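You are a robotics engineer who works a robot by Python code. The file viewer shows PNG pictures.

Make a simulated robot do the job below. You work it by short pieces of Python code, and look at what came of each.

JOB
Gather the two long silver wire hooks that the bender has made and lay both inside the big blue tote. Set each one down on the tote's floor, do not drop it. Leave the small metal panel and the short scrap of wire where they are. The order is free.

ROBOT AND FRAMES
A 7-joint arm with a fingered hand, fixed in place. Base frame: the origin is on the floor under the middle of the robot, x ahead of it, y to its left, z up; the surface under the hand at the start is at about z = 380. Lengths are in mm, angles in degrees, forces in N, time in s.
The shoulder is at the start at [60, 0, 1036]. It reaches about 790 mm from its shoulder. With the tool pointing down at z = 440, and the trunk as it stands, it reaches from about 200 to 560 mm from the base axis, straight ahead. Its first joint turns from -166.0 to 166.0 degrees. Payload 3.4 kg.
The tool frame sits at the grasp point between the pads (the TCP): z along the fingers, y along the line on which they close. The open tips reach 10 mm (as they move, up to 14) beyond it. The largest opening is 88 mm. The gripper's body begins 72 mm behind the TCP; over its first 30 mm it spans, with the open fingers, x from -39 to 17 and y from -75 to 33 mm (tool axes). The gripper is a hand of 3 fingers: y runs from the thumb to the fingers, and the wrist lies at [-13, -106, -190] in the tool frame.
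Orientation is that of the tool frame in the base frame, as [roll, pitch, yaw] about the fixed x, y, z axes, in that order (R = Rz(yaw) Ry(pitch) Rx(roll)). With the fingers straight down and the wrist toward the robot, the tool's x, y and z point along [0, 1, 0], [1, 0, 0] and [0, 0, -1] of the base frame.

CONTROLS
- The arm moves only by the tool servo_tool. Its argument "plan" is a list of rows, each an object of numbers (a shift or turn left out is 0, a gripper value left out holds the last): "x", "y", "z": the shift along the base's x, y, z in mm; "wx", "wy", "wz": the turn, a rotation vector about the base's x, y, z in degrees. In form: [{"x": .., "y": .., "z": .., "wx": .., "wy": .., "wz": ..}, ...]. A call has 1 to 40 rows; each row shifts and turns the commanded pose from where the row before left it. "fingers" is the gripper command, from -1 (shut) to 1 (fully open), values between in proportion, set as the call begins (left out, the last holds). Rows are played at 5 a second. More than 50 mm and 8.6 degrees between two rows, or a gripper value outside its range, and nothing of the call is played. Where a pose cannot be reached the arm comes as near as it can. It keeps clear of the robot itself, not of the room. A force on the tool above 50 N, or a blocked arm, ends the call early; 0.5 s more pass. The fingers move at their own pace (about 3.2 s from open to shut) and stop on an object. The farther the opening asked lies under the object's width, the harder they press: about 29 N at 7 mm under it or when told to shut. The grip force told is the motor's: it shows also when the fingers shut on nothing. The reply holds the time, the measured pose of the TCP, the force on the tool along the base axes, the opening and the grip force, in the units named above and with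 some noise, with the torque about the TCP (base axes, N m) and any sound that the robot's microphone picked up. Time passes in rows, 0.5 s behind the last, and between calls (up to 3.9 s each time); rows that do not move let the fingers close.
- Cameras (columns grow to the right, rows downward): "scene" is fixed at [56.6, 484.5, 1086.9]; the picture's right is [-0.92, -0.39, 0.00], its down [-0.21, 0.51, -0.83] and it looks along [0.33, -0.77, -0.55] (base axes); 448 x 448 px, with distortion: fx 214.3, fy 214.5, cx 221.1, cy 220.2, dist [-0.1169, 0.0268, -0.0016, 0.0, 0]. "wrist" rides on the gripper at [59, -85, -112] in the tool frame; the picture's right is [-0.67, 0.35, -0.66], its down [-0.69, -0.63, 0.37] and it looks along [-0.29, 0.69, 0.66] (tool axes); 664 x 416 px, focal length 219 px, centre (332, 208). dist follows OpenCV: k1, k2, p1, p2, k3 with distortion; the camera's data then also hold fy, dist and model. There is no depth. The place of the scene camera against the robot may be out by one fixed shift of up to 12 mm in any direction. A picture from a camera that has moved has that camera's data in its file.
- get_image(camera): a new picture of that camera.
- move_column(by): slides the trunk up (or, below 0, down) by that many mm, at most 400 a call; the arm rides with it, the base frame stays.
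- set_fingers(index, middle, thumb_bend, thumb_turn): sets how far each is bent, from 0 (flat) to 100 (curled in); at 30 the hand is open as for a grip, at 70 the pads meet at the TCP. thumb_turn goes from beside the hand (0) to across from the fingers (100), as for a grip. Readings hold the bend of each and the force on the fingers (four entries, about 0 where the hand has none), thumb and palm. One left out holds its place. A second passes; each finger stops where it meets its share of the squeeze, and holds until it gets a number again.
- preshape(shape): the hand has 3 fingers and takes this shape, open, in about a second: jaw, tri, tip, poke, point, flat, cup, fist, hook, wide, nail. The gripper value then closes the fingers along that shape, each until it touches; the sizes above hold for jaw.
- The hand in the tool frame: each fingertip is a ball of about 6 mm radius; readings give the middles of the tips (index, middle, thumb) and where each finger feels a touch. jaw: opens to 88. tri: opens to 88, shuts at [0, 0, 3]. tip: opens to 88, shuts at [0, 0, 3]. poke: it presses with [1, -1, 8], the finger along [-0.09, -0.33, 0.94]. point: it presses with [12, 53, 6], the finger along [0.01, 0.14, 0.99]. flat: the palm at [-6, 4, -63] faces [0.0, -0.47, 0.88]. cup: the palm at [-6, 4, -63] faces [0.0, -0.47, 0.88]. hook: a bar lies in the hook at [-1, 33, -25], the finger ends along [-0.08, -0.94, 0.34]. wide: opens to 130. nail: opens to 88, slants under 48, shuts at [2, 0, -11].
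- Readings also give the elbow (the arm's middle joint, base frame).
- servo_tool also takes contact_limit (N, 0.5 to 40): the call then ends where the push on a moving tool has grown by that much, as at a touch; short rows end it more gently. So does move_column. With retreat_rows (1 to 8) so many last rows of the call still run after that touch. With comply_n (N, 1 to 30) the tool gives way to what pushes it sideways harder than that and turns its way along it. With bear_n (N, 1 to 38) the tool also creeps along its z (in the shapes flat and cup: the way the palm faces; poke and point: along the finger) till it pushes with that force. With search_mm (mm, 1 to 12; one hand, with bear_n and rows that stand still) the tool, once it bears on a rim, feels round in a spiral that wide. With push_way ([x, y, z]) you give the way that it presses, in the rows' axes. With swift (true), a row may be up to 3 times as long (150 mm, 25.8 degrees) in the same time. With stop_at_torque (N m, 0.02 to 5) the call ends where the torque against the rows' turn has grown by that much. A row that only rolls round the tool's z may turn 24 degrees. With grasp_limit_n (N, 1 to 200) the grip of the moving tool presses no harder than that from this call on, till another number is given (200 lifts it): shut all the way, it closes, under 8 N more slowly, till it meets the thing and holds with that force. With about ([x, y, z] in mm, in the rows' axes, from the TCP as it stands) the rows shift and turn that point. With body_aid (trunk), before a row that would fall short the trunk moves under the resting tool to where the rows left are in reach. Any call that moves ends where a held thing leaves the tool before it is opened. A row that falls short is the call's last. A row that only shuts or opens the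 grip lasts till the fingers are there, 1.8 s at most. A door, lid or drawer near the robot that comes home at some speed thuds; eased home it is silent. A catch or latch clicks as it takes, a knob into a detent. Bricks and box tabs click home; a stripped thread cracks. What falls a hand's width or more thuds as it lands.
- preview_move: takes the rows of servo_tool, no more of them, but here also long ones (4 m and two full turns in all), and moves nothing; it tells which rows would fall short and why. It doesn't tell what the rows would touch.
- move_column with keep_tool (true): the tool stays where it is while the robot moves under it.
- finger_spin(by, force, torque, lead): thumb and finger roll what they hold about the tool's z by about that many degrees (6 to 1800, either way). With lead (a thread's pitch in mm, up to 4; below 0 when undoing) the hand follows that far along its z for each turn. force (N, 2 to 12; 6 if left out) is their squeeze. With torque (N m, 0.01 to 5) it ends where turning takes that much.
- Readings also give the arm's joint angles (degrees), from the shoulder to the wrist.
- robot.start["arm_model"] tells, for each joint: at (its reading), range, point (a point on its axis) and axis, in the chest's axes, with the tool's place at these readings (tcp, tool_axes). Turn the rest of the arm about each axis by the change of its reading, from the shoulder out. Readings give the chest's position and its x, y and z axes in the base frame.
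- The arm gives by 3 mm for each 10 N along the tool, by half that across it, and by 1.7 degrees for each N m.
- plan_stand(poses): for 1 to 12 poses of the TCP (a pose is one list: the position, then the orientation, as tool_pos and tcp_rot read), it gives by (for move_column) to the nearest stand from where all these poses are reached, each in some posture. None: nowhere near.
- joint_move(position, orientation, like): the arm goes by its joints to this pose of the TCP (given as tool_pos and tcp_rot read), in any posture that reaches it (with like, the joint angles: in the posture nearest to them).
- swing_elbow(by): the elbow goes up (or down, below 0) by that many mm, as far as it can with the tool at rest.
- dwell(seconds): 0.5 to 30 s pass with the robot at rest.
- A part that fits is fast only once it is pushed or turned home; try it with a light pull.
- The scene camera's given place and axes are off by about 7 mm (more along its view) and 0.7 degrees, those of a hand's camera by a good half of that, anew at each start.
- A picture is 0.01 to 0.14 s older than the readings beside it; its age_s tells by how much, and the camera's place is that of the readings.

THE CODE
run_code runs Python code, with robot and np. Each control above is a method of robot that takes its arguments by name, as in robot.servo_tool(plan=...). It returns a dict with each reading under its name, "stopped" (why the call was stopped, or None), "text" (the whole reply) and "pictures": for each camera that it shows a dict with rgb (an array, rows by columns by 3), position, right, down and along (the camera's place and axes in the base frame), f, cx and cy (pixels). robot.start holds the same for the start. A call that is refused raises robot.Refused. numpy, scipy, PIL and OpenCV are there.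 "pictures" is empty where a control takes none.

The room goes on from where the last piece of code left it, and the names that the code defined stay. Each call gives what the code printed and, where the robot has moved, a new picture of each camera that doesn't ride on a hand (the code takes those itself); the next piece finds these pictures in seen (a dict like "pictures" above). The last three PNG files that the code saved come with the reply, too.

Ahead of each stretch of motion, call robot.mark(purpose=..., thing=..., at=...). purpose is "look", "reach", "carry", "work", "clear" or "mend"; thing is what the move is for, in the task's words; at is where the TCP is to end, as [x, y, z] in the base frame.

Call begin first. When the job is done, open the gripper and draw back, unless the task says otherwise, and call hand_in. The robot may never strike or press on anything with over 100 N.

Request:
begin()

```text
The code runs in /workdir/runs/start0.
t: 0.0
tool_pos: [417.4, 49.9, 955.2]
tcp_rot: [-180.0, 0.0, 90.0]
ft_force: [0.3, -0.6, 0.2]
ft_torque: [-0.02, -0.03, 0.01]
width: 87.4
grip_force: 0.1
shape: jaw
bend: [30.0, 30.0, 30.0, 97.0]
finger forces: [0.0, 0.0, 0.1, 0.0, 0.0, 0.0]
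fingertips: [[5.2, 49.1, 2.2], [-8.8, 49.8, 2.0], [-0.4, -51.0, 0.8]]
joint angles: [-3.3, -11.4, 4.5, 136.9, -12.7, 18.2, 18.9]
elbow: [44.0, 2.2, 1301.2]
trunk travel left (down, up): [-509.0, 81.0]
chest position: [-0.7, 0.6, 1034.9]
chest axes: [[1.0, -0.0004, 0.0006], [0.0004, 1.0, -0.0006], [-0.0006, 0.0006, 1.0]]
at 0 s; pictures: scene
```

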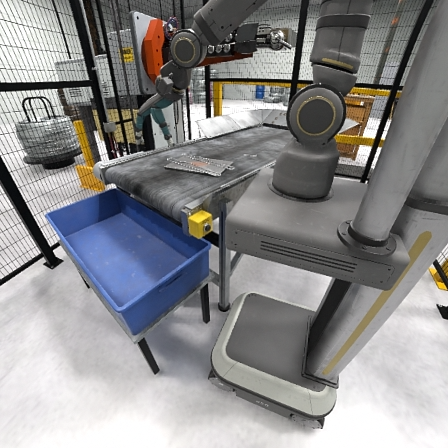

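```python
from PIL import Image
import cv2
print(robot.start.keys())
print(robot.start['arm_model'])
s=robot.get_image(camera='scene'); w=robot.get_image(camera='wrist')
print(s['text']); print(w['text'])
S=s['pictures']['scene']; W=w['pictures']['wrist']
print({k:v for k,v in S.items() if k!='rgb'}); print({k:v for k,v in W.items() if k!='rgb'})
Image.fromarray(S['rgb']).resize((1344,1344),Image.LANCZOS).save('s.png')
Image.fromarray(S['rgb'][120:240,120:280]).resize((1280,960),Image.BICUBIC).save('s2.png')
Image.fromarray(W['rgb']).resize((1328,832),Image.LANCZOS).save('w.png')
```

```text
dict_keys(['stopped', 'text', 't', 'tool_pos', 'tcp_rot', 'ft_force', 'ft_torque', 'width', 'grip_force', 'shape', 'bend', 'finger forces', 'fingertips', 'joint angles', 'elbow', 'trunk travel left (down, up)', 'chest position', 'chest axes', 'pictures', 'arm_model'])
{'at': [-3.32, -11.38, 4.51, 136.85, -12.75, 18.2, 18.88], 'range': [[-164.0, 164.0], [-84.0, 118.0], [-147.0, 147.0], [2.0, 147.0], [-164.0, 164.0], [-115.0, 115.0], [-172.0, 172.0]], 'point': [[60.5, -0.5, -153.2], [60.6, -0.6, 0.3], [45.3, -1.5, 76.9], [42.8, 0.9, 262.3], [142.7, 14.0, 232.4], [313.2, 35.4, 109.7], [355.3, 35.4, 53.7]], 'axis': [[-0.0006, 0.0006, -1.0], [-0.0579, 0.9983, 0.0006], [-0.1964, -0.012, 0.9805], [-0.1347, 0.9908, -0.0148], [0.8075, 0.101, -0.5812], [-0.2581, 0.9464, -0.194], [0.6014, 0.0002, -0.799]], 'slides': [False, False, False, False, False, False, False], 'tcp': [419.0, 48.1, -80.2], 'tool_axes': [[0.0004, 1.0, 0.0006], [1.0, -0.0004, -0.0006], [-0.0006, 0.0006, -1.0]]}
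taken
taken
{'position': array([  56.6,  484.5, 1086.9]), 'right': array([-0.9208, -0.3899,  0.    ]), 'down': array([-0.2147,  0.507 , -0.8348]), 'along': array([ 0.3255, -0.7687, -0.5506]), 'f': 214.3, 'cx': 221.1, 'cy': 220.2, 'fy': 214.5, 'dist': array([-0.1169,  0.0268, -0.0016,  0.    ,  0.    ]), 'model': 'radial', 'age_s': 0.094}
{'position': array([ 332.3,  108.1, 1065.8]), 'right': array([ 0.348 , -0.6694,  0.6564]), 'down': array([-0.6298, -0.6855, -0.3652]), 'along': array([ 0.6944, -0.2864, -0.6601]), 'f': 219.3, 'cx': 332.0, 'cy': 208.0, 'age_s': 0.09}
at 0 s; pictures: s.png, s2.png, w.png
```

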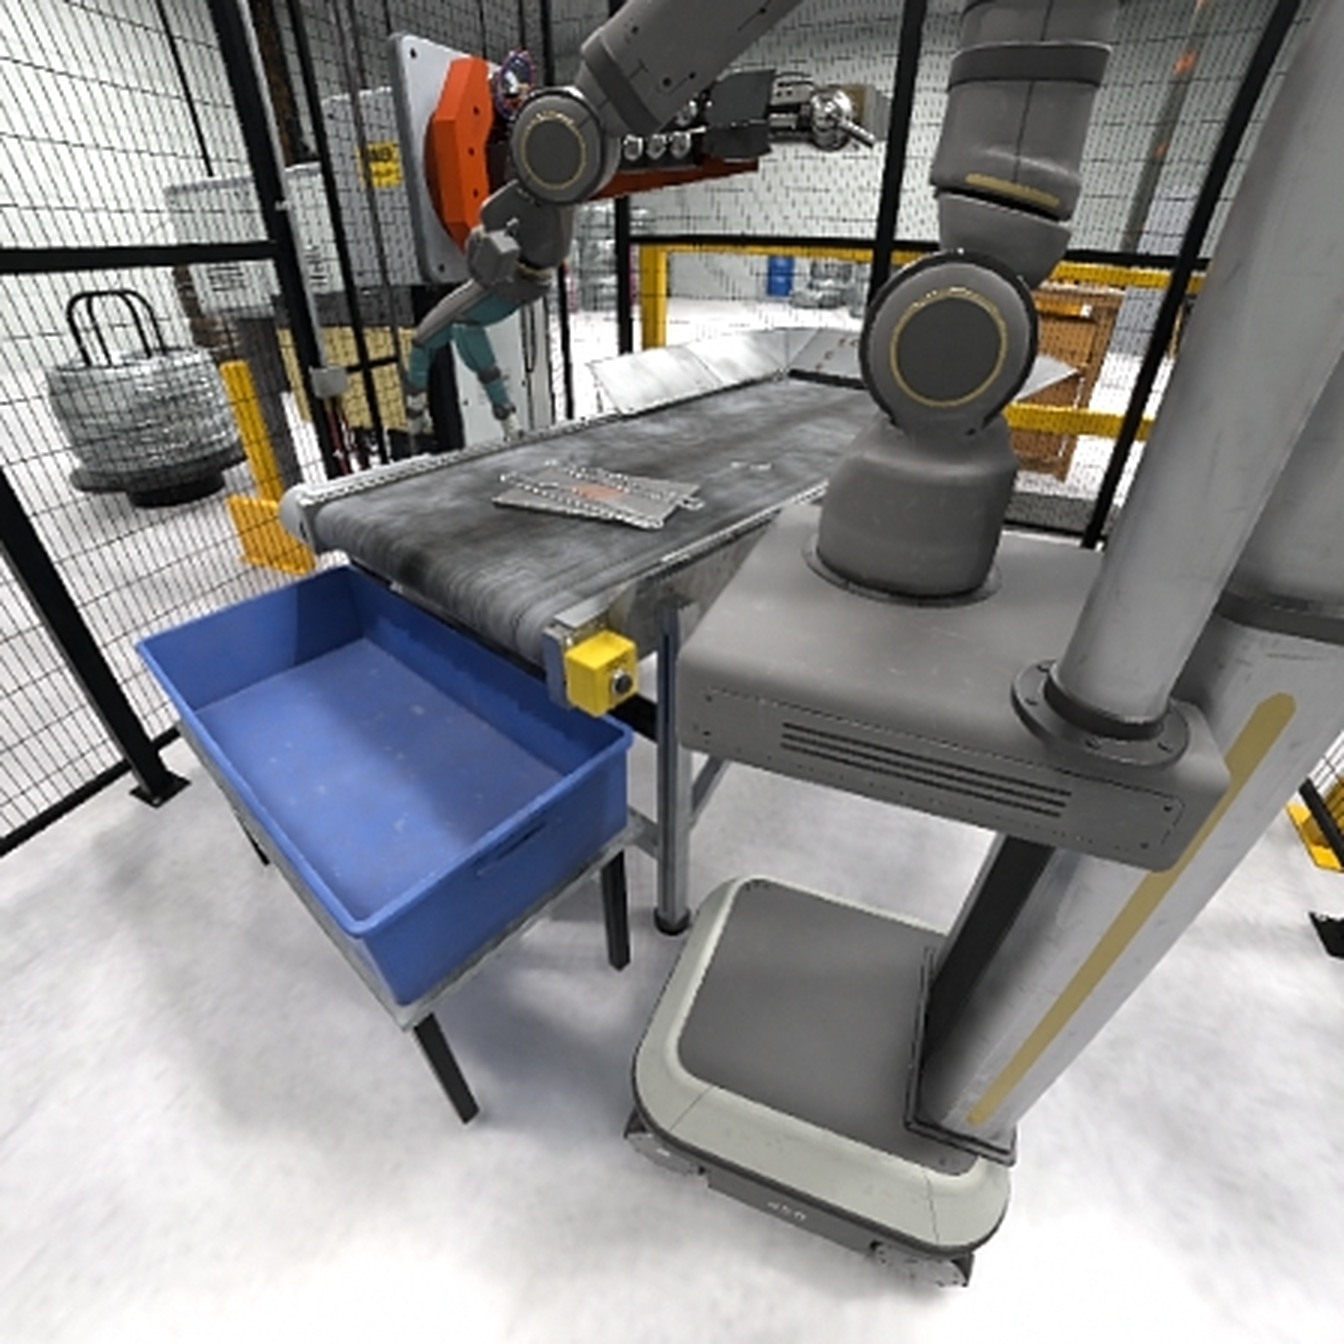

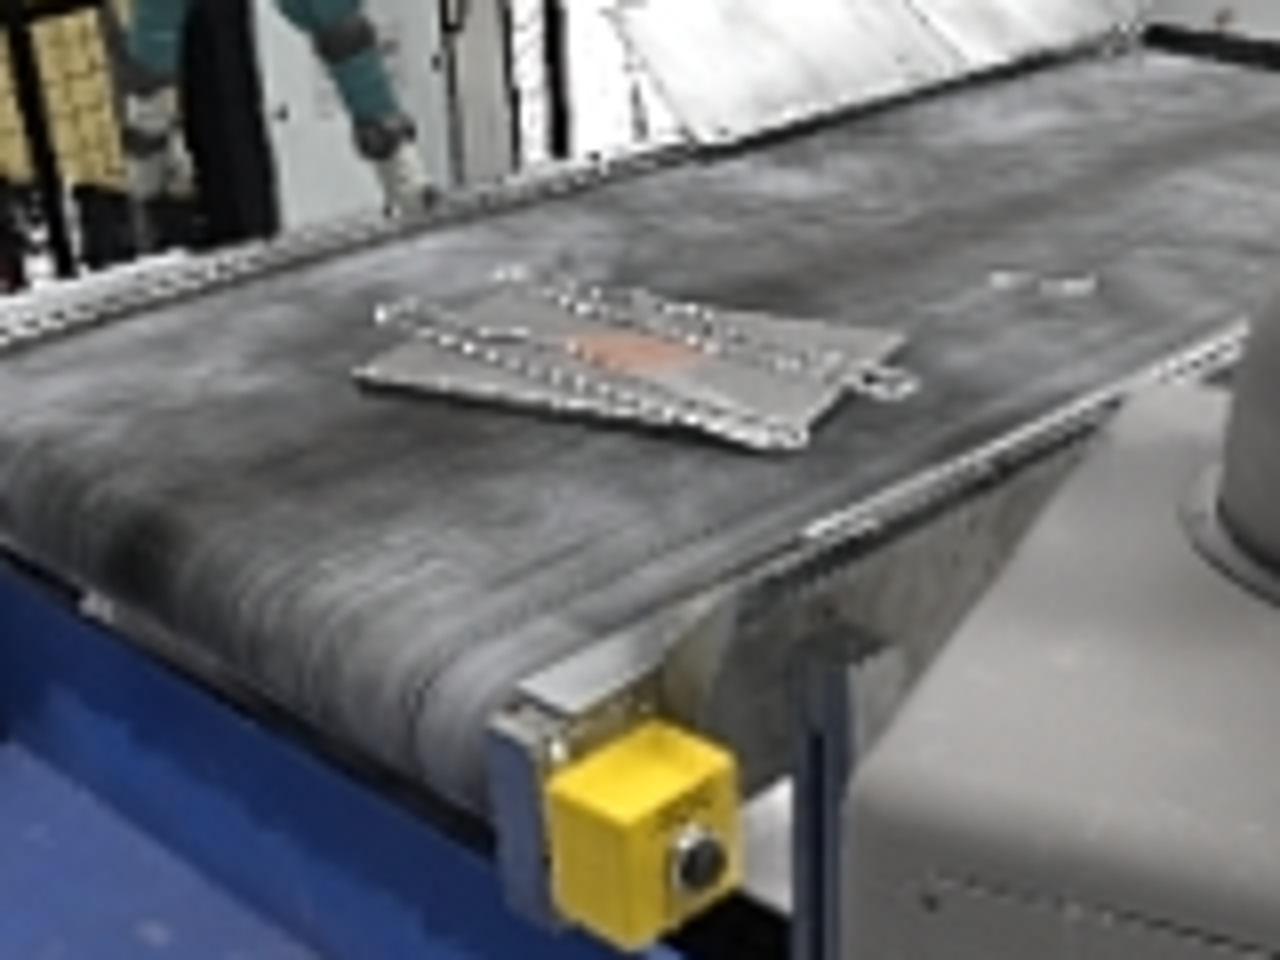

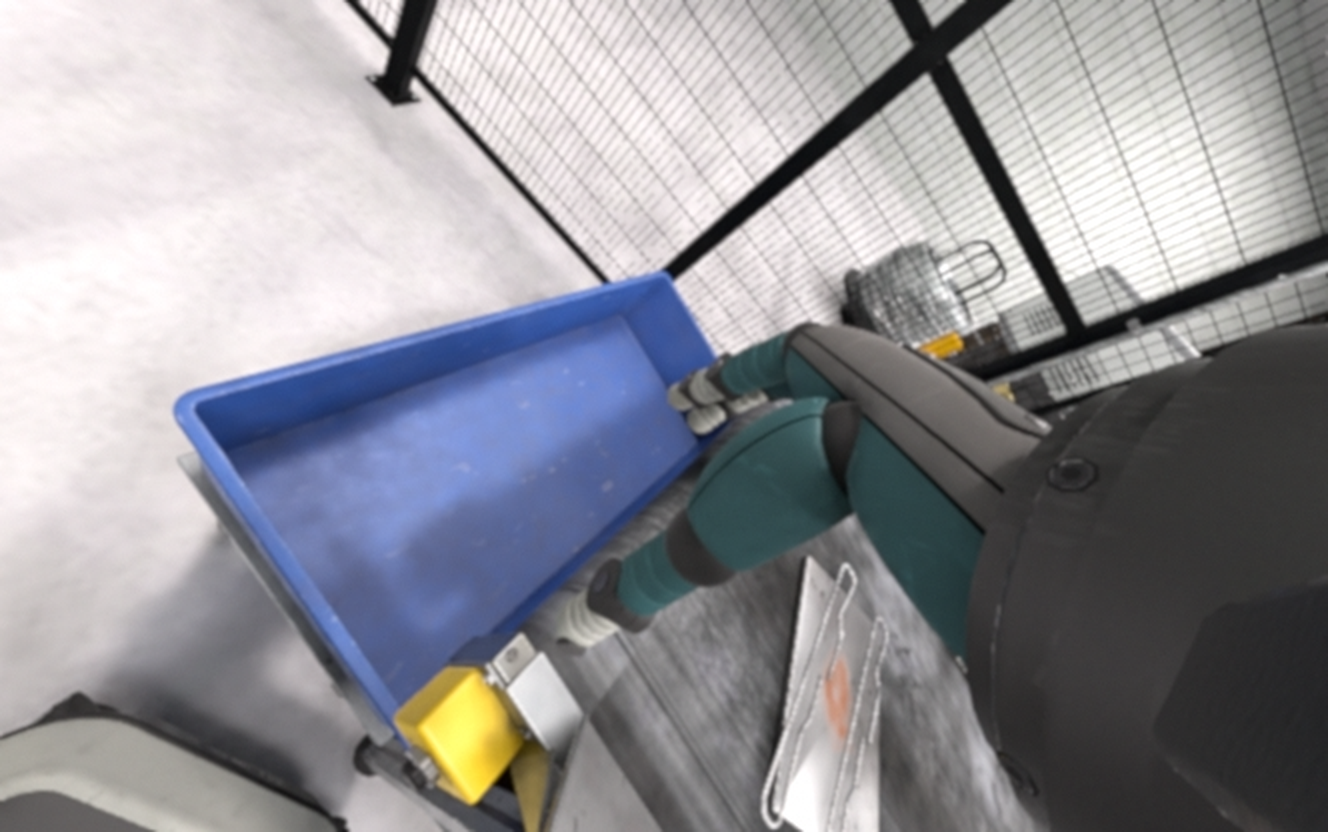

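```python
def ray(c,u,v):
    if 'dist' in c:
        K=np.array([[c['f'],0,c['cx']],[0,c.get('fy',c['f']),c['cy']],[0,0,1.]])
        p=cv2.undistortPointsIter(np.array([[[u,v]]],float),K,np.array(c['dist'],float),None,None,(cv2.TERM_CRITERIA_COUNT,50,0))[0,0]
    else: p=[(u-c['cx'])/c['f'],(v-c['cy'])/c['f']]
    d=p[0]*np.array(c['right'])+p[1]*np.array(c['down'])+np.array(c['along'])
    return np.array(c['position'],float),d/np.linalg.norm(d)
def proj(c,P):
    P=np.asarray(P,float); d=P-np.array(c['position'])
    z=d@np.array(c['along']); x=d@np.array(c['right'])/z; y=d@np.array(c['down'])/z
    if 'dist' in c:
        k1,k2,p1,p2,k3=c['dist']; r2=x*x+y*y; k=1+k1*r2+k2*r2*r2+k3*r2**3
        x,y=x*k+2*p1*x*y+p2*(r2+2*x*x), y*k+p1*(r2+2*y*y)+2*p2*x*y
    return np.stack([c['f']*x+c['cx'],c.get('fy',c['f'])*y+c['cy']],-1)
def onz(c,u,v,z):
    o,d=ray(c,u,v); return o+d*(z-o[2])/d[2]
def tri(*obs):
    A=np.zeros((3,3));b=np.zeros(3);rs=[]
    for c,u,v in obs:
        o,d=ray(c,u,v);M=np.eye(3)-np.outer(d,d);A+=M;b+=M@o;rs.append((o,M))
    P=np.linalg.solve(A,b);return P.round(1),[round(float(np.linalg.norm(M@(P-o))),1) for o,M in rs]
def avg(cam,n=6):
    ps=[robot.get_image(camera=cam)['pictures'][cam] for i in range(n)]
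    c=dict(ps[-1]); c['rgb']=np.mean([p['rgb'].astype(float) for p in ps],0).round().astype(np.uint8)
    for k in ['position','right','down','along']: c[k]=np.mean([p[k] for p in ps],0)
    return c
def crop(c,x0,y0,x1,y1,k,name):
    im=cv2.resize(c['rgb'][y0:y1,x0:x1],None,fx=k,fy=k,interpolation=cv2.INTER_CUBIC)
    for x in range((x0//10+1)*10,x1,10):
        X=int((x-x0+.5)*k); cv2.line(im,(X,0),(X,8),(255,255,0),1); cv2.putText(im,str(x),(X-12,20),0,0.4,(255,255,0),1)
    for y in range((y0//10+1)*10,y1,10):
        Y=int((y-y0+.5)*k); cv2.line(im,(0,Y),(8,Y),(255,255,0),1); cv2.putText(im,str(y),(10,Y+4),0,0.4,(255,255,0),1)
    Image.fromarray(im).save(name)
S0=avg('scene');W0=avg('wrist')
crop(S0,155,140,265,190,12,'s2.png')
crop(W0,360,265,480,416,8,'w2.png')
print(robot.get_image(camera='scene').keys())
```

```text
dict_keys(['stopped', 'text', 'taken', 'pictures'])
at 0 s; pictures: s2.png, w2.png
```

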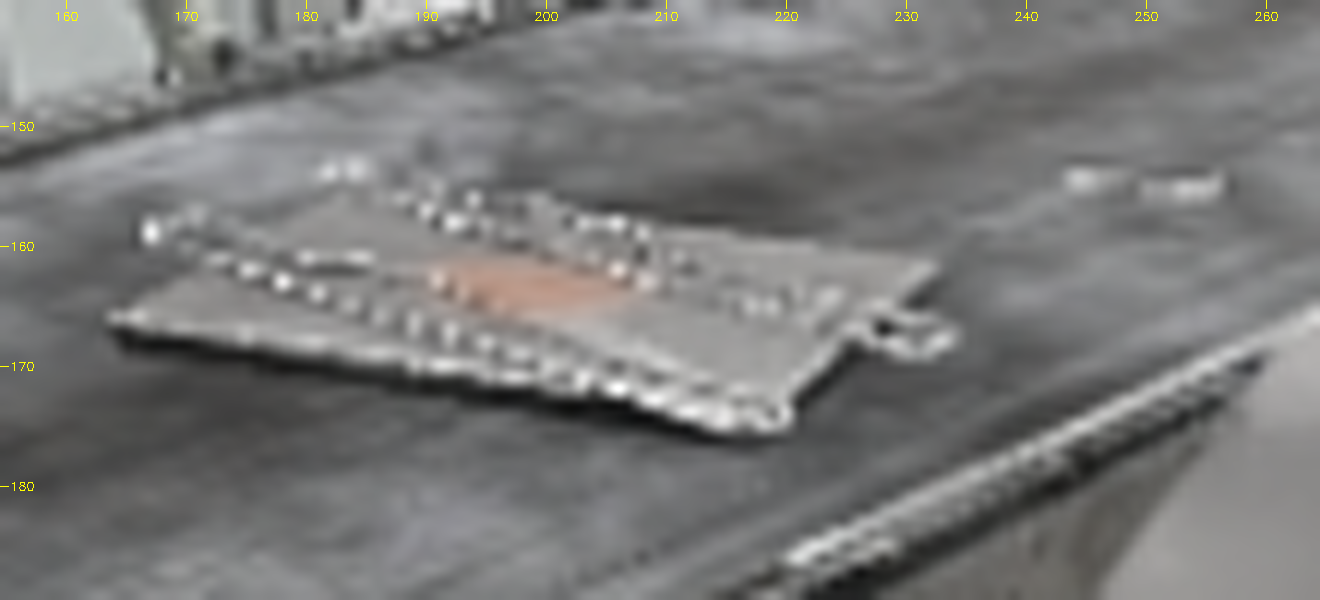

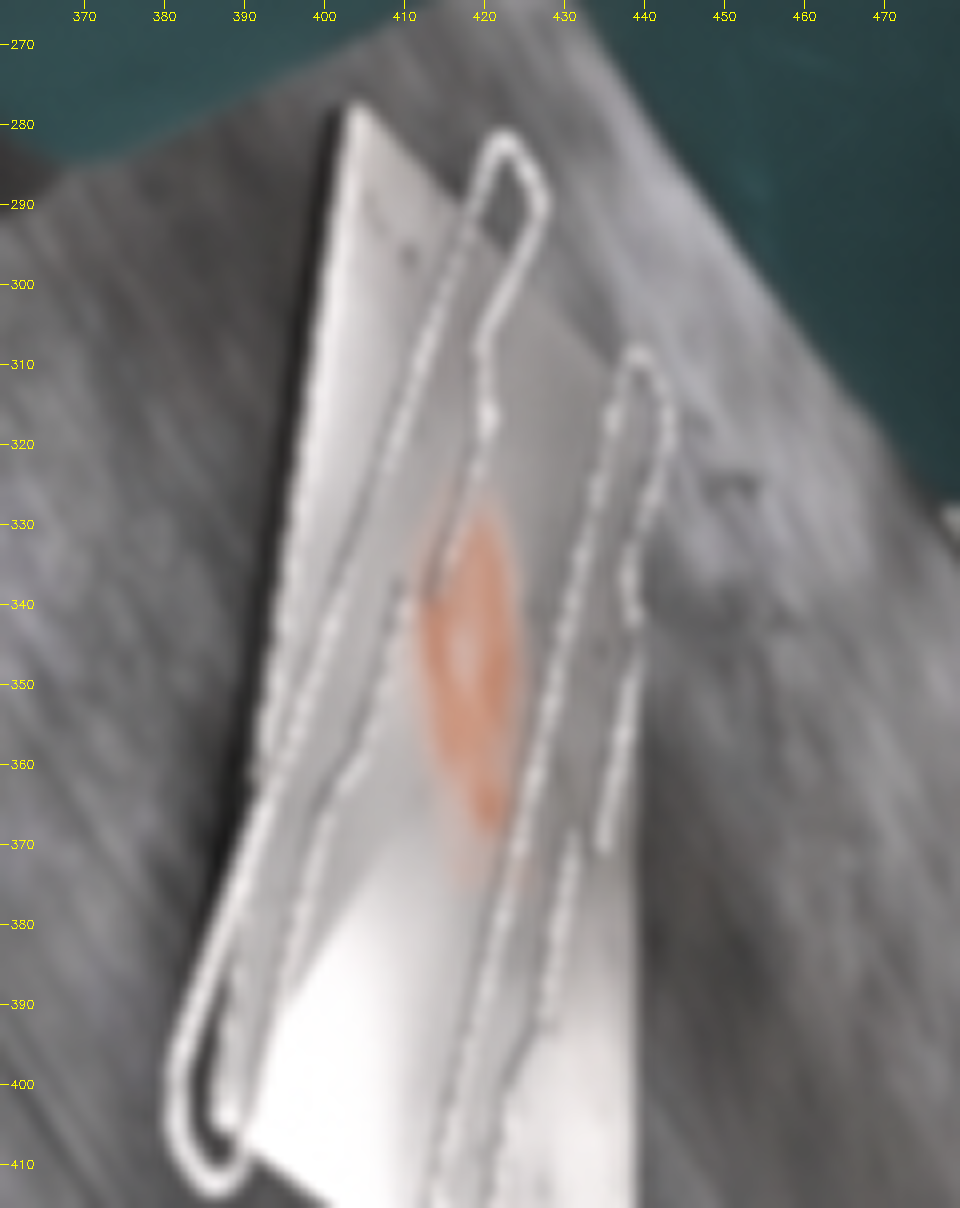

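```python
print('panel c1',tri((S0,163.6,166),(W0,404,277.5)))
print('panel c2',tri((S0,217.5,175),(W0,386.5,406)))
print('orange',tri((S0,198.5,163.3),(W0,418,348)))
print('hook1 far',tri((S0,167.5,158),(W0,424,282.5)))
print('hook1 near',tri((S0,219,175),(W0,385,412)))
print('hook2 far',tri((S0,182,153.5),(W0,440,309)))
print('tote rim near-left',tri((S0,357/3,935/3),(W0,178/2,405/2)))
print('tote rim far-left',tri((S0,137/3,643/3),(W0,667/2,271/2)))
print('tote floor far-left',tri((S0,196/3,711/3),(W0,622/2,315/2)))
print('yellow',tri((S0,565/3,655/3),(W0,449/2,666/2)))
crop(S0,35,175,225,350,6,'s2.png')
crop(W0,75,120,380,416,4,'w2.png')
```

```text
panel c1 (array([ 666.6, -285.2,  760.3]), [2.5, 2.5])
panel c2 (array([ 414.4, -315.5,  741.1]), [2.3, 2.3])
orange (array([ 535.7, -368.3,  761.3]), [3.6, 3.6])
hook1 far (array([ 685.5, -342.7,  779.1]), [0.2, 0.2])
hook1 near (array([ 404.4, -308.8,  745. ]), [2.4, 2.4])
hook2 far (array([ 651.4, -413.9,  784.3]), [3.0, 3.0])
tote rim near-left (array([453.9, 284.6, 552.9]), [1.0, 1.0])
tote rim far-left (array([1194.2,   48.1,  560.3]), [3.6, 3.6])
tote floor far-left (array([1116.4,   44.9,  443. ]), [1.2, 1.2])
yellow (array([377.1,   3.9, 718.8]), [4.1, 4.1])
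at 0 s; pictures: s2.png, w2.png
```

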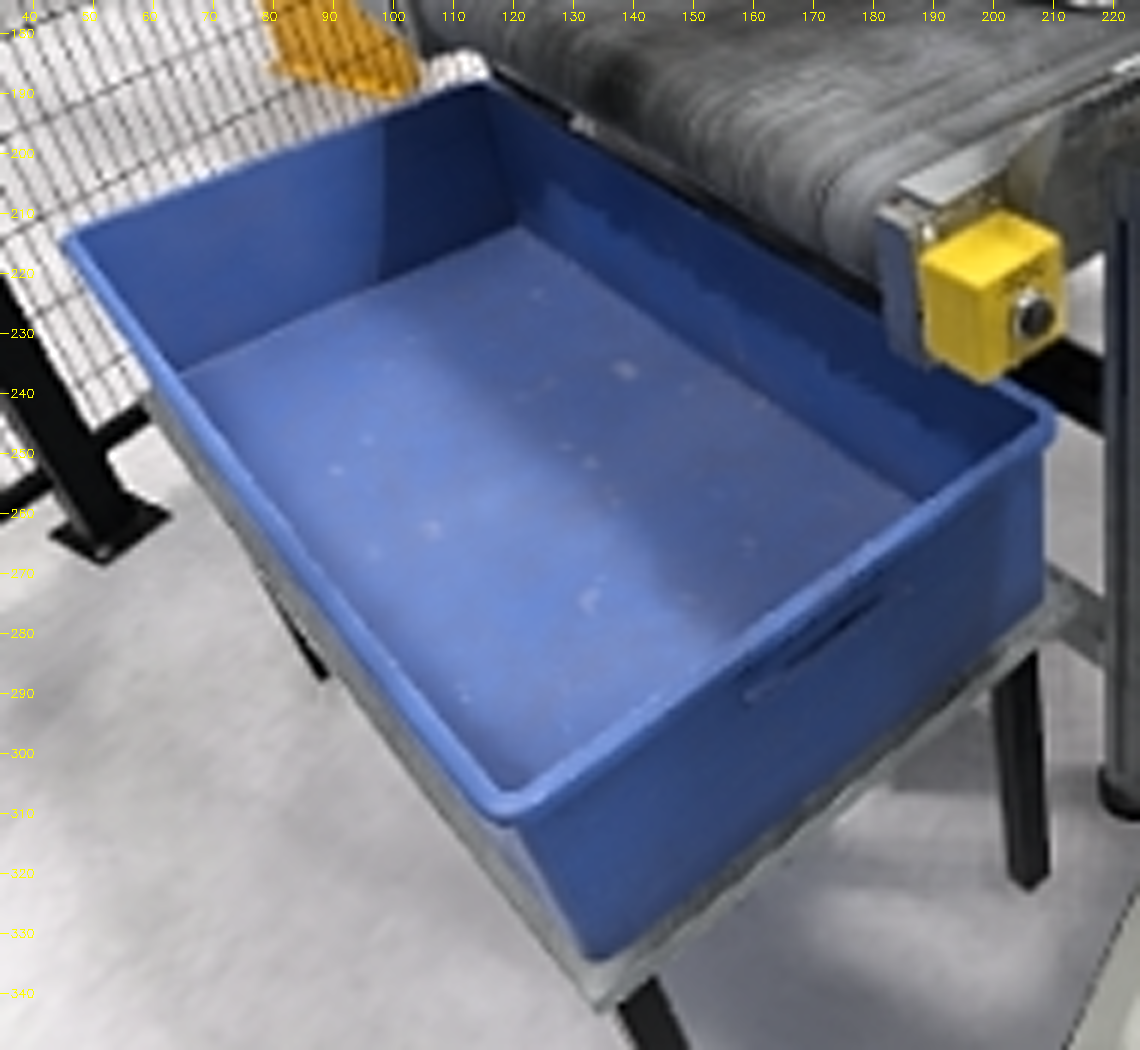

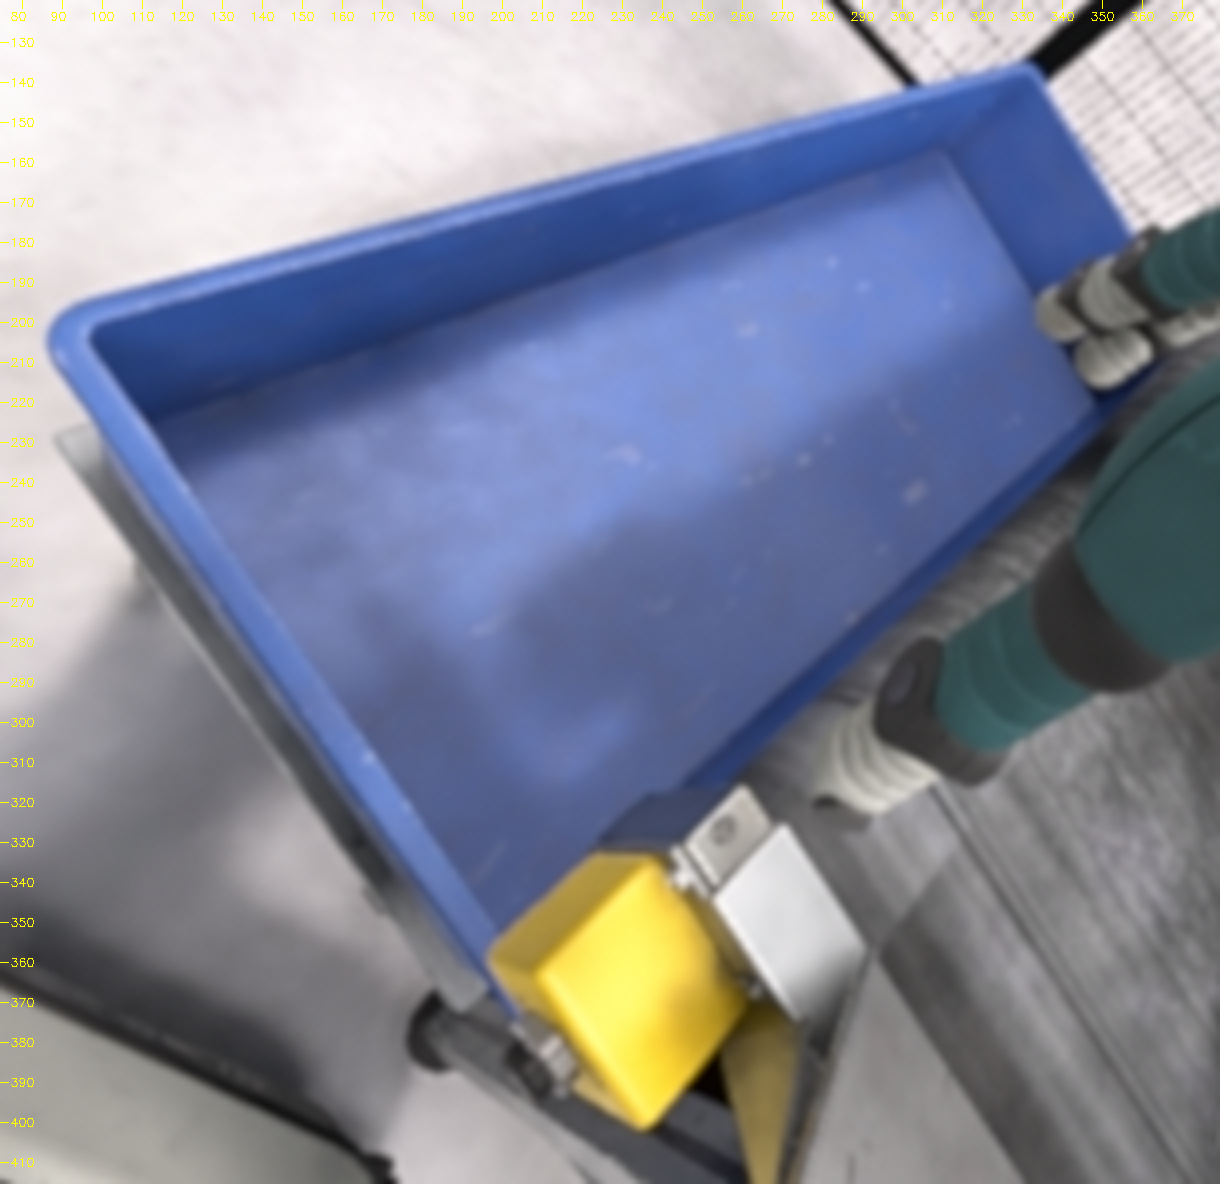

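```python
for n,a,b in [('m1',(132.7,274.3),(231,233.3)),('m2',(106.5,262.7),(261.5,202)),('m3',(138.7,236.2),(303.3,242.5)),('m4',(90.7,252.8),(282.3,185)),('m5',(95.7,247.7),(290.3,191.2)),('m6',(133,251.6),(275.3,234.3)),('post',(52,268),(197,52)),('shelf',(133.7,342.5),(88,229))]:
    print(n,tri((S0,*a),(W0,*b)),onz(S0,*a,380).round(),onz(W0,*b,380).round())
for z in (550,):
  for p in [(118.5,311.5),(45.3,214.5),(115,188),(210.5,244)]: print(onz(S0,*p,z).round())
def top(c,z,x0,x1,y0,y1,k):
    xs=np.arange(x1,x0,-1/k); ys=np.arange(y1,y0,-1/k)
    X,Y=np.meshgrid(xs,ys,indexing='ij'); P=np.stack([X,Y,np.full_like(X,z)],-1)
    uv=proj(c,P).astype(np.float32)
    uv[((P-c['position'])@c['along'])<=0]=-1
    im=cv2.remap(c['rgb'],uv[...,0],uv[...,1],cv2.INTER_CUBIC)
    st=100 if k<1.5 else (50 if k<3 else 20)
    for x in range(int(np.ceil(x0/st))*st,int(x1),st):
        r=int((x1-x)*k); cv2.line(im,(0,r),(12,r),(255,255,0),1); cv2.putText(im,str(x),(14,r+4),0,0.4,(255,255,0),1)
        for y in range(int(np.ceil(y0/st))*st,int(y1),st):
            cv2.circle(im,(int((y1-y)*k),r),1,(255,255,0),-1)
    for y in range(int(np.ceil(y0/st))*st,int(y1),st):
        r=int((y1-y)*k); cv2.line(im,(r,0),(r,12),(255,255,0),1); cv2.putText(im,str(y),(r-14,24),0,0.4,(255,255,0),1)
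    return im
Image.fromarray(np.hstack([top(S0,755,330,780,-600,-230,2),top(W0,755,330,780,-600,-230,2)])).save('t.png')
Image.fromarray(np.hstack([top(S0,745,150,1200,-700,350,.7),top(W0,745,150,1200,-700,350,.7)])).save('t2.png')
Image.fromarray(np.hstack([top(S0,550,150,1300,-500,450,.7),top(W0,550,150,1300,-500,450,.7)])).save('t3.png')
```

```text
m1 (array([632.2,  72. , 416.1]), [1.6, 1.6]) [665.  50. 380.] [647.  69. 380.]
m2 (array([786.8,  70.1, 417.8]), [3.1, 3.1]) [832.  47. 380.] [810.  66. 380.]
m3 (array([ 769.6, -133.3,  430.4]), [2.6, 2.6]) [ 827. -180.  380.] [ 802. -154.  380.]
m4 (array([906.5,  57.1, 421.2]), [3.5, 3.5]) [964.  31. 380.] [939.  52. 380.]
m5 (array([914.4,  19.1, 420.3]), [4.5, 4.5]) [973.  -9. 380.] [945.  12. 380.]
m6 (array([722.9, -34.9, 423.3]), [1.7, 1.7]) [768. -68. 380.] [747. -45. 380.]
post (array([643.1, 326.8, 731. ]), [50.0, 50.0]) [1052.  191.  380.] [1124.  631.  380.]
shelf (array([448.1, 293. , 392.3]), [1.1, 1.1]) [454. 289. 380.] [451. 297. 380.]
[459. 284. 550.]
[1225.   40.  550.]
[1112. -340.  550.]
[346. -94. 550.]
at 0 s; pictures: t.png, t2.png, t3.png
```

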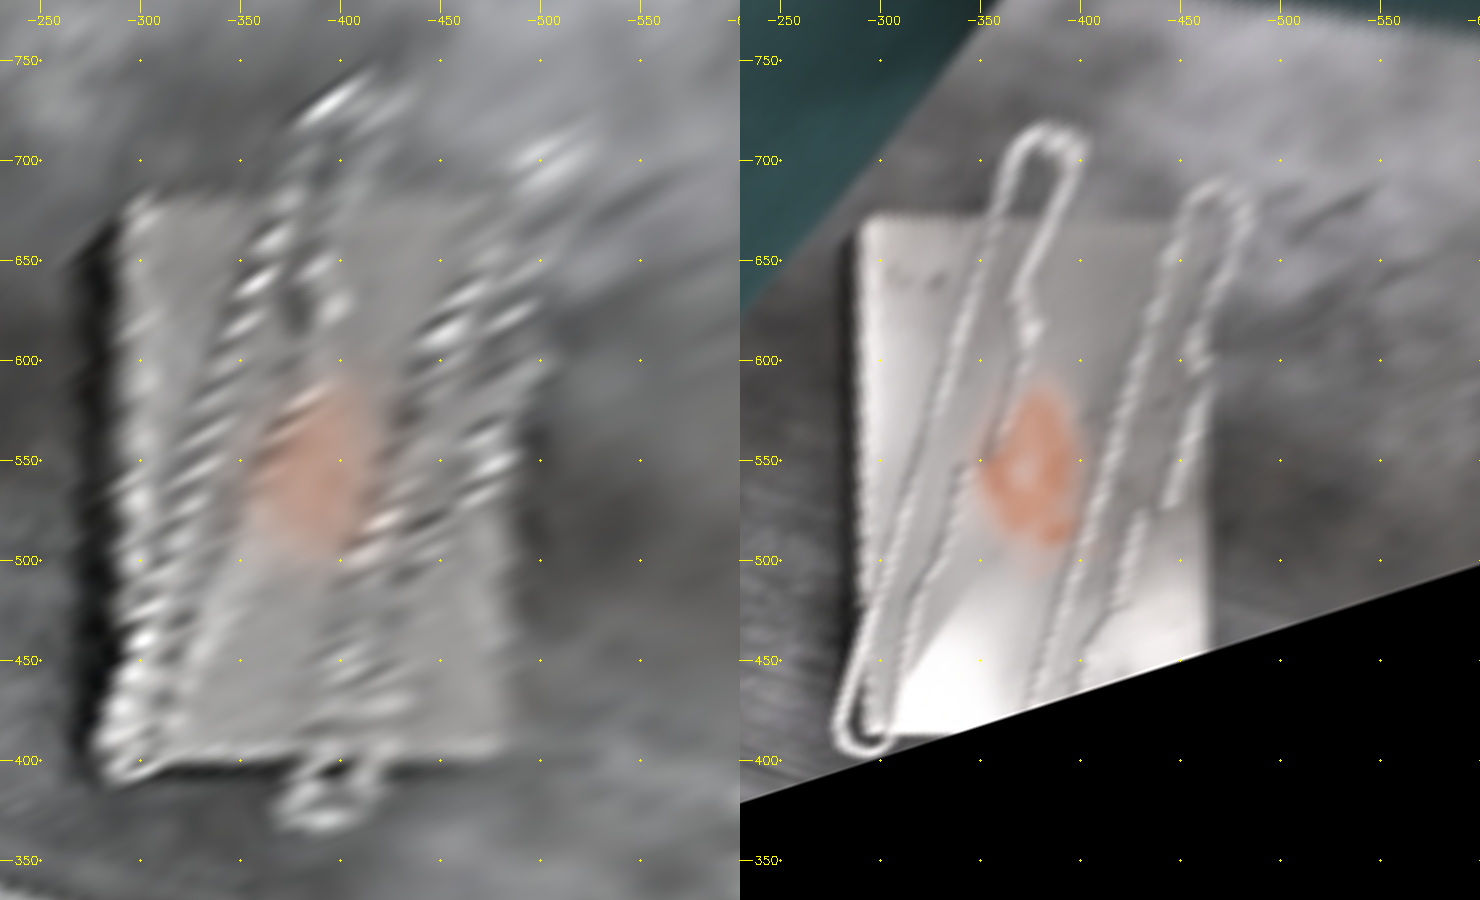

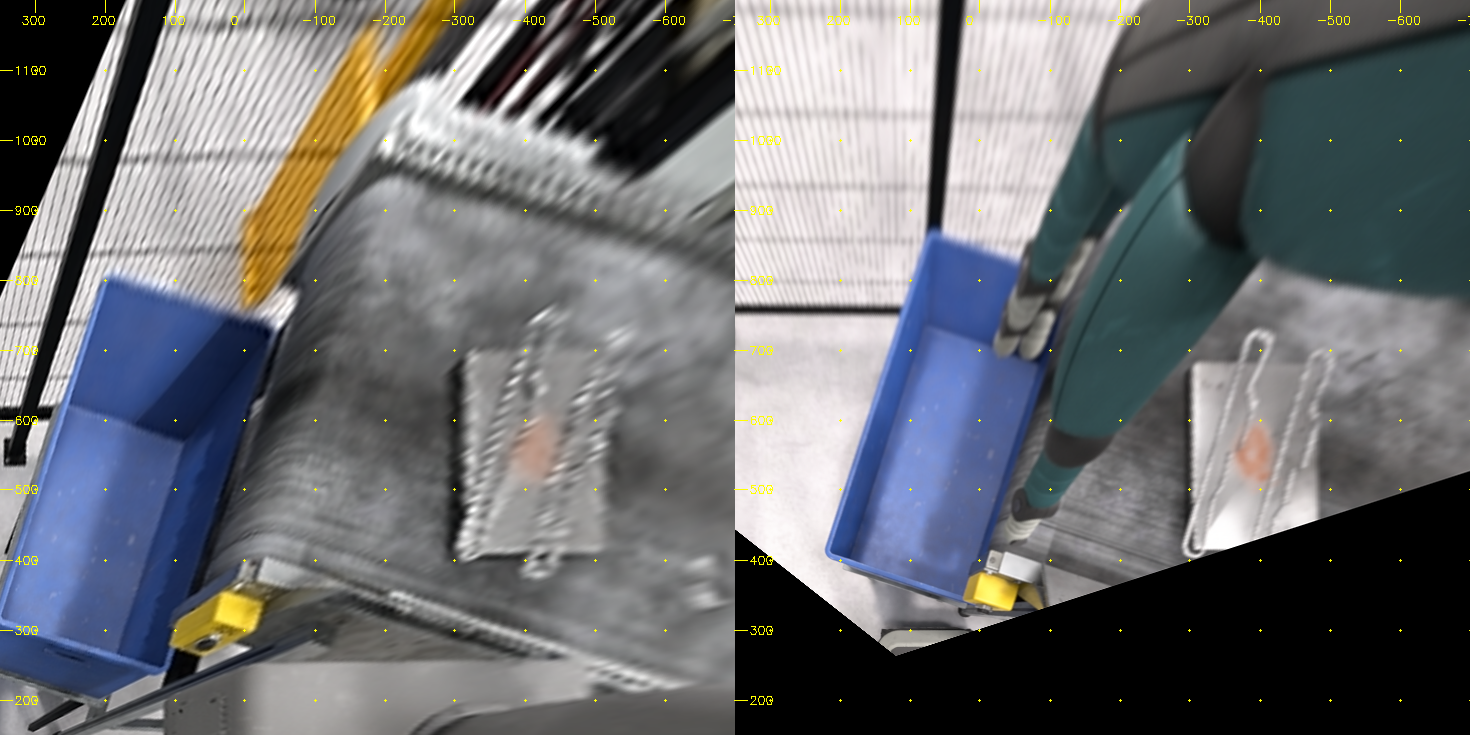

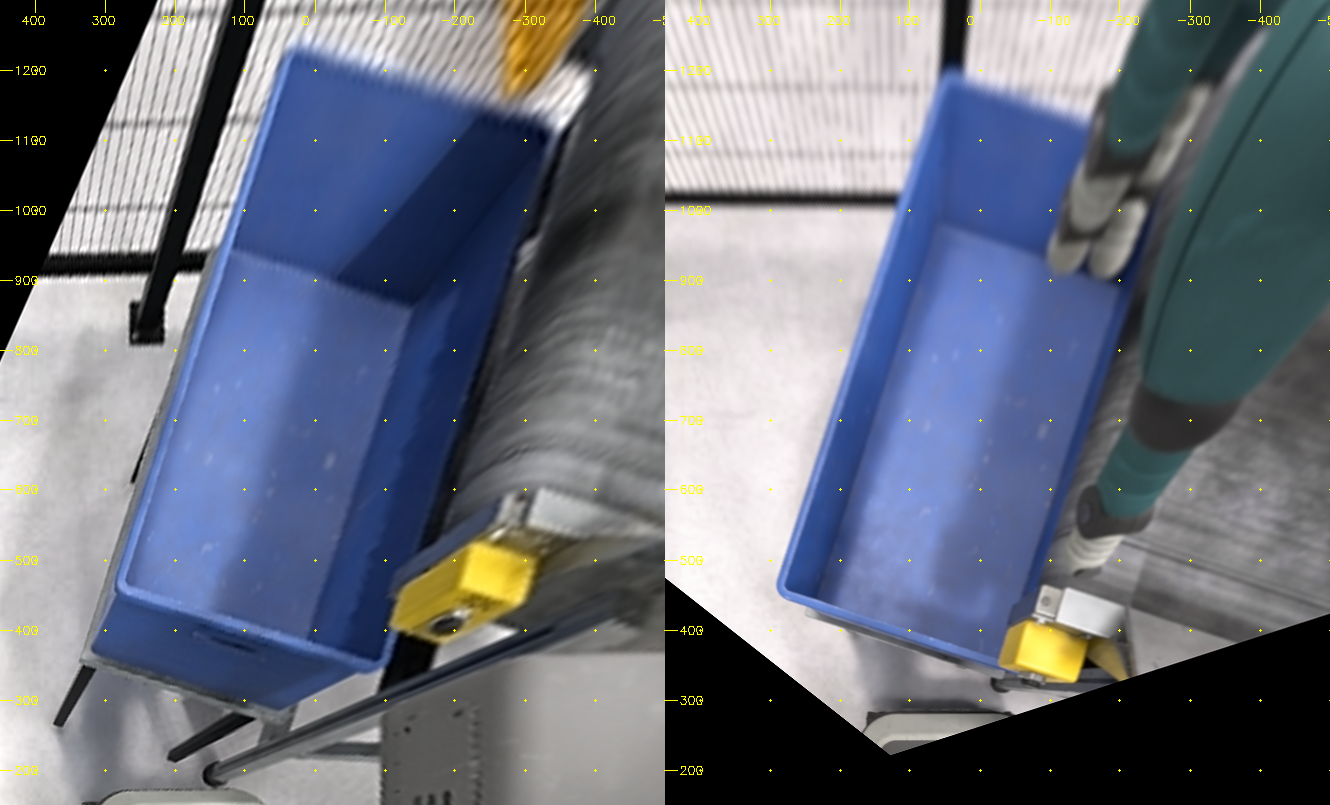

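```python
from scipy.spatial.transform import Rotation as Rot
for poses in ([[560,-340,755,180,0,-16],[530,-425,755,180,0,-16]],
              [[560,-340,755,180,0,-16],[530,-425,755,180,0,-16],[530,-425,850,180,0,-16],[600,60,850,180,0,-16],[600,60,390,180,0,-16],[580,-20,390,180,0,-16]],
              [[560,-340,755,180,0,164],[530,-425,755,180,0,164],[530,-425,850,180,0,164],[600,60,850,180,0,164],[600,100,390,180,0,164]],
              [[560,-340,755,180,0,-16],[530,-425,755,180,0,-16],[530,-425,850,180,0,-16],[600,60,850,180,0,15],[600,60,390,180,0,15]]):
    print(robot.plan_stand(poses=poses)['text'])
print(robot.preview_move(plan=[dict(x=143,y=-390,z=-110,wz=-106),dict(z=-90)])['text'])
```

```text
by: None
by: None
by: None
by: None
every row is in reach
fingertips at the last pose, as now bent (base frame): [[553.0, -390.0, 753.0], [539.0, -387.0, 752.0], [575.0, -293.0, 754.0]]
at 0 s; pictures: scene
```

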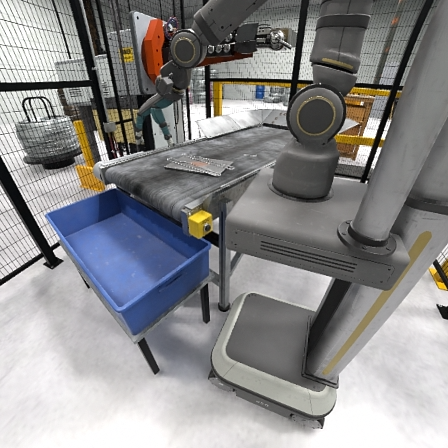

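```python
for p in ([417,50,955,-180,0,90],[560,-340,755,180,0,-16],[530,-425,755,180,0,-16],[530,-425,850,180,0,-16],[530,-425,755,180,0,164],[560,-340,755,180,0,164],[600,60,850,180,0,-16],[600,60,390,180,0,-16],[600,60,390,180,0,15],[600,60,390,180,0,45],[600,60,390,180,0,74],[560,60,390,180,0,-16],[560,0,390,180,0,-16]):
    print(p,robot.plan_stand(poses=[p])['text'])
print(robot.preview_move(plan=[dict(x=113,y=-475,z=-110,wz=-106),dict(z=-90)])['text'])
print(robot.preview_move(plan=[dict(x=183,y=0,z=-110,wz=-106),dict(z=-450)])['text'])
```

```text
[417, 50, 955, -180, 0, 90] by: 0.0
[560, -340, 755, 180, 0, -16] by: None
[530, -425, 755, 180, 0, -16] by: None
[530, -425, 850, 180, 0, -16] by: None
[530, -425, 755, 180, 0, 164] by: None
[560, -340, 755, 180, 0, 164] by: None
[600, 60, 850, 180, 0, -16] by: None
[600, 60, 390, 180, 0, -16] by: None
[600, 60, 390, 180, 0, 15] by: -400.0
[600, 60, 390, 180, 0, 45] by: -400.0
[600, 60, 390, 180, 0, 74] by: -400.0
[560, 60, 390, 180, 0, -16] by: -400.0
[560, 0, 390, 180, 0, -16] by: -400.0
would fall short: row 1, 2 (row 1: the arm is stretched; short by 9.0 mm and 2.0 degrees; no clear posture reaches the last pose from here; it does with the tool turned by [-8.0, -29.0, 0.0] degrees about the base axes; with body_aid the robot looks for a place from which the rows are in reach)
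fingertips at the last pose, as now bent (base frame): [[523.0, -475.0, 753.0], [509.0, -472.0, 752.0], [545.0, -378.0, 754.0]]
would fall short: row 1, 2 (row 1: the arm is stretched; short by 3.0 mm and 1.0 degrees; no clear posture reaches the last pose from here; with body_aid the robot looks for a place from which the rows are in reach)
fingertips at the last pose, as now bent (base frame): [[593.0, 0.0, 393.0], [579.0, 3.0, 392.0], [615.0, 97.0, 394.0]]
at 0 s; pictures: scene
```

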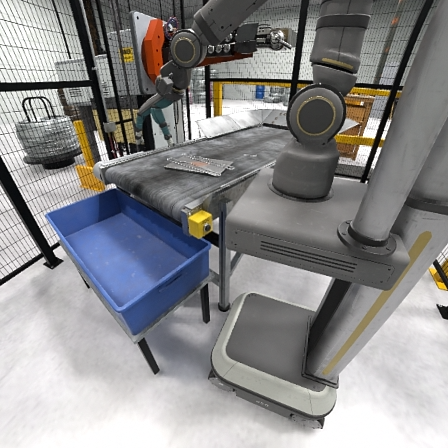

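```python
AM=robot.start['arm_model']
def fk(q,chest=np.array([-0.7,0.6,1034.9])):
    pts=np.array(AM['point'],float);ax=np.array(AM['axis'],float)
    R=np.eye(3);t=np.zeros(3);out=[]
    for i in range(7):
        out.append(R@pts[i]+t+chest)
        Ri=Rot.from_rotvec(ax[i]/np.linalg.norm(ax[i])*np.radians(q[i]-AM['at'][i])).as_matrix()
        t=R@(pts[i]-Ri@pts[i])+t; R=R@Ri
    return R@np.array(AM['tcp'])+t+chest, R@np.array(AM['tool_axes']).T, np.array(out)
for e in (2,5,10,15,20,25,30,40,50):
    q=list(AM['at']);q[3]=e;p,R,o=fk(q);print(e,np.linalg.norm(o[5]-o[1]).round(1))
def Rtool(yaw,lean=0,roll=0):
    # lean: about tool y, tips away along tool x ; roll: about tool x
    return Rot.from_euler('xyz',[180,0,yaw],degrees=True)*Rot.from_euler('x',roll,degrees=True)*Rot.from_euler('y',lean,degrees=True)
def wrist(p,R): return np.array(p)+R.apply([-13,-106,-190])
for p in ([560,-340,760],[550,-335,850],[530,-425,760],[530,-425,820],[600,40,820],[600,40,390],[620,100,390]):
    for lean in (0,6,10,15):
        w=wrist(p,Rtool(-16,lean))
        print(p,lean,w.round(),[np.linalg.norm(w-[60,0,z]).round() for z in (1036,936,846,796)])
def rows_to(p0,R0,p1,R1,n,ease=True):
    s=np.linspace(0,1,n+1)
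    if ease: s=0.5*s+0.5*(3*s**2-2*s**3)
    dp=np.array(p1,float)-np.array(p0,float); dr=np.degrees((R1*R0.inv()).as_rotvec())
    return [dict(zip(['x','y','z','wx','wy','wz'],map(float,np.r_[dp,dr]*d))) for d in np.diff(s)]
cp=np.array(robot.start['tool_pos']);cR=Rot.from_euler('xyz',robot.start['tcp_rot'],degrees=True)
pl=rows_to(cp,cR,[540,-330,845],Rtool(-16,8),18)
print(robot.preview_move(plan=pl)['text'])
```

```text
2 572.0
5 573.3
10 574.7
15 575.0
20 574.2
25 572.3
30 569.3
40 560.2
50 546.8
[560, -340, 760] 0 [ 577. -235.  950.] [np.float64(574.0), np.float64(568.0), np.float64(577.0), np.float64(588.0)]
[560, -340, 760] 6 [ 558. -229.  948.] [np.float64(555.0), np.float64(548.0), np.float64(557.0), np.float64(568.0)]
[560, -340, 760] 10 [ 545. -225.  945.] [np.float64(543.0), np.float64(535.0), np.float64(544.0), np.float64(555.0)]
[560, -340, 760] 15 [ 530. -221.  940.] [np.float64(528.0), np.float64(519.0), np.float64(528.0), np.float64(539.0)]
[550, -335, 850] 0 [ 567. -230. 1040.] [np.float64(556.0), np.float64(566.0), np.float64(589.0), np.float64(607.0)]
[550, -335, 850] 6 [ 548. -224. 1038.] [np.float64(537.0), np.float64(546.0), np.float64(570.0), np.float64(589.0)]
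[550, -335, 850] 10 [ 535. -220. 1035.] [np.float64(524.0), np.float64(533.0), np.float64(557.0), np.float64(576.0)]
[550, -335, 850] 15 [ 520. -216. 1030.] [np.float64(508.0), np.float64(517.0), np.float64(540.0), np.float64(559.0)]
[530, -425, 760] 0 [ 547. -320.  950.] [np.float64(589.0), np.float64(582.0), np.float64(591.0), np.float64(602.0)]
[530, -425, 760] 6 [ 528. -314.  948.] [np.float64(570.0), np.float64(563.0), np.float64(572.0), np.float64(583.0)]
[530, -425, 760] 10 [ 515. -310.  945.] [np.float64(558.0), np.float64(551.0), np.float64(560.0), np.float64(571.0)]
[530, -425, 760] 15 [ 500. -306.  940.] [np.float64(544.0), np.float64(536.0), np.float64(544.0), np.float64(555.0)]
[530, -425, 820] 0 [ 547. -320. 1010.] [np.float64(583.0), np.float64(587.0), np.float64(605.0), np.float64(620.0)]
[530, -425, 820] 6 [ 528. -314. 1008.] [np.float64(564.0), np.float64(568.0), np.float64(586.0), np.float64(602.0)]
[530, -425, 820] 10 [ 515. -310. 1005.] [np.float64(552.0), np.float64(555.0), np.float64(573.0), np.float64(589.0)]
[530, -425, 820] 15 [ 500. -306. 1000.] [np.float64(537.0), np.float64(540.0), np.float64(558.0), np.float64(573.0)]
[600, 40, 820] 0 [ 617.  145. 1010.] [np.float64(576.0), np.float64(580.0), np.float64(598.0), np.float64(614.0)]
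[600, 40, 820] 6 [ 598.  151. 1008.] [np.float64(559.0), np.float64(563.0), np.float64(581.0), np.float64(597.0)]
[600, 40, 820] 10 [ 585.  155. 1005.] [np.float64(548.0), np.float64(552.0), np.float64(570.0), np.float64(586.0)]
[600, 40, 820] 15 [ 570.  159. 1000.] [np.float64(535.0), np.float64(538.0), np.float64(556.0), np.float64(572.0)]
[600, 40, 390] 0 [617. 145. 580.] [np.float64(734.0), np.float64(677.0), np.float64(634.0), np.float64(615.0)]
[600, 40, 390] 6 [598. 151. 578.] [np.float64(723.0), np.float64(664.0), np.float64(620.0), np.float64(600.0)]
[600, 40, 390] 10 [585. 155. 575.] [np.float64(716.0), np.float64(656.0), np.float64(611.0), np.float64(590.0)]
[600, 40, 390] 15 [570. 159. 570.] [np.float64(709.0), np.float64(647.0), np.float64(601.0), np.float64(580.0)]
[620, 100, 390] 0 [637. 205. 580.] [np.float64(763.0), np.float64(708.0), np.float64(668.0), np.float64(649.0)]
[620, 100, 390] 6 [618. 211. 578.] [np.float64(752.0), np.float64(696.0), np.float64(654.0), np.float64(635.0)]
[620, 100, 390] 10 [605. 215. 575.] [np.float64(746.0), np.float64(688.0), np.float64(646.0), np.float64(626.0)]
[620, 100, 390] 15 [590. 219. 570.] [np.float64(739.0), np.float64(680.0), np.float64(636.0), np.float64(616.0)]
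every row is in reach
fingertips at the last pose, as now bent (base frame): [[533.0, -380.0, 844.0], [519.0, -377.0, 841.0], [555.0, -283.0, 844.0]]
at 0 s; pictures: scene
```

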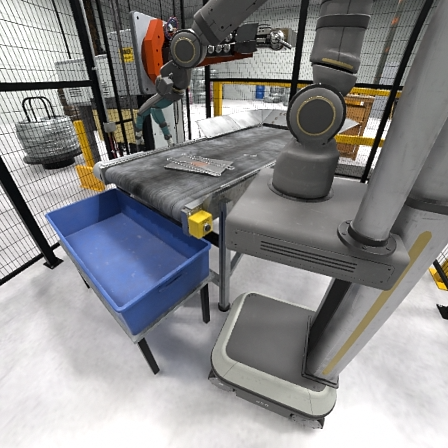

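```python
robot.mark(purpose='reach',thing='first long silver wire hook',at=[555,-338,760])
r=robot.servo_tool(plan=pl)
print(r['text'])
W1=avg('wrist');S1=avg('scene')
Image.fromarray(W1['rgb']).resize((1328,832),Image.LANCZOS).save('w.png')
Image.fromarray(np.hstack([top(W0,755,330,780,-600,-230,2),top(W1,755,330,780,-600,-230,2)])).save('t.png')
```

```text
t: 4.3
tool_pos: [540.7, -331.6, 842.0]
tcp_rot: [-180.0, -7.8, -16.1]
ft_force: [-0.7, -0.5, -0.3]
ft_torque: [-0.01, 0.02, -0.01]
width: 87.3
grip_force: 0.0
shape: jaw
bend: [30.0, 30.0, 30.0, 97.0]
finger forces: [0.0, 0.1, 0.0, 0.1, 0.0, 0.0]
fingertips: [[5.2, 49.1, 2.2], [-8.8, 49.8, 2.0], [-0.4, -51.0, 0.8]]
joint angles: [26.4, 55.5, 2.7, 64.3, -46.9, 56.2, 109.3]
elbow: [267.3, -101.7, 1155.2]
joints allow a turn about the tool's z of: [20.0, -80.0]
trunk travel left (down, up): [-509.0, 81.0]
chest position: [-0.3, 0.7, 1035.4]
chest axes: [[1.0, 0.0, 0.0], [0.0, 1.0, -0.0001], [0.0, 0.0001, 1.0]]
at 4 s; pictures: scene, w.png, t.png
```

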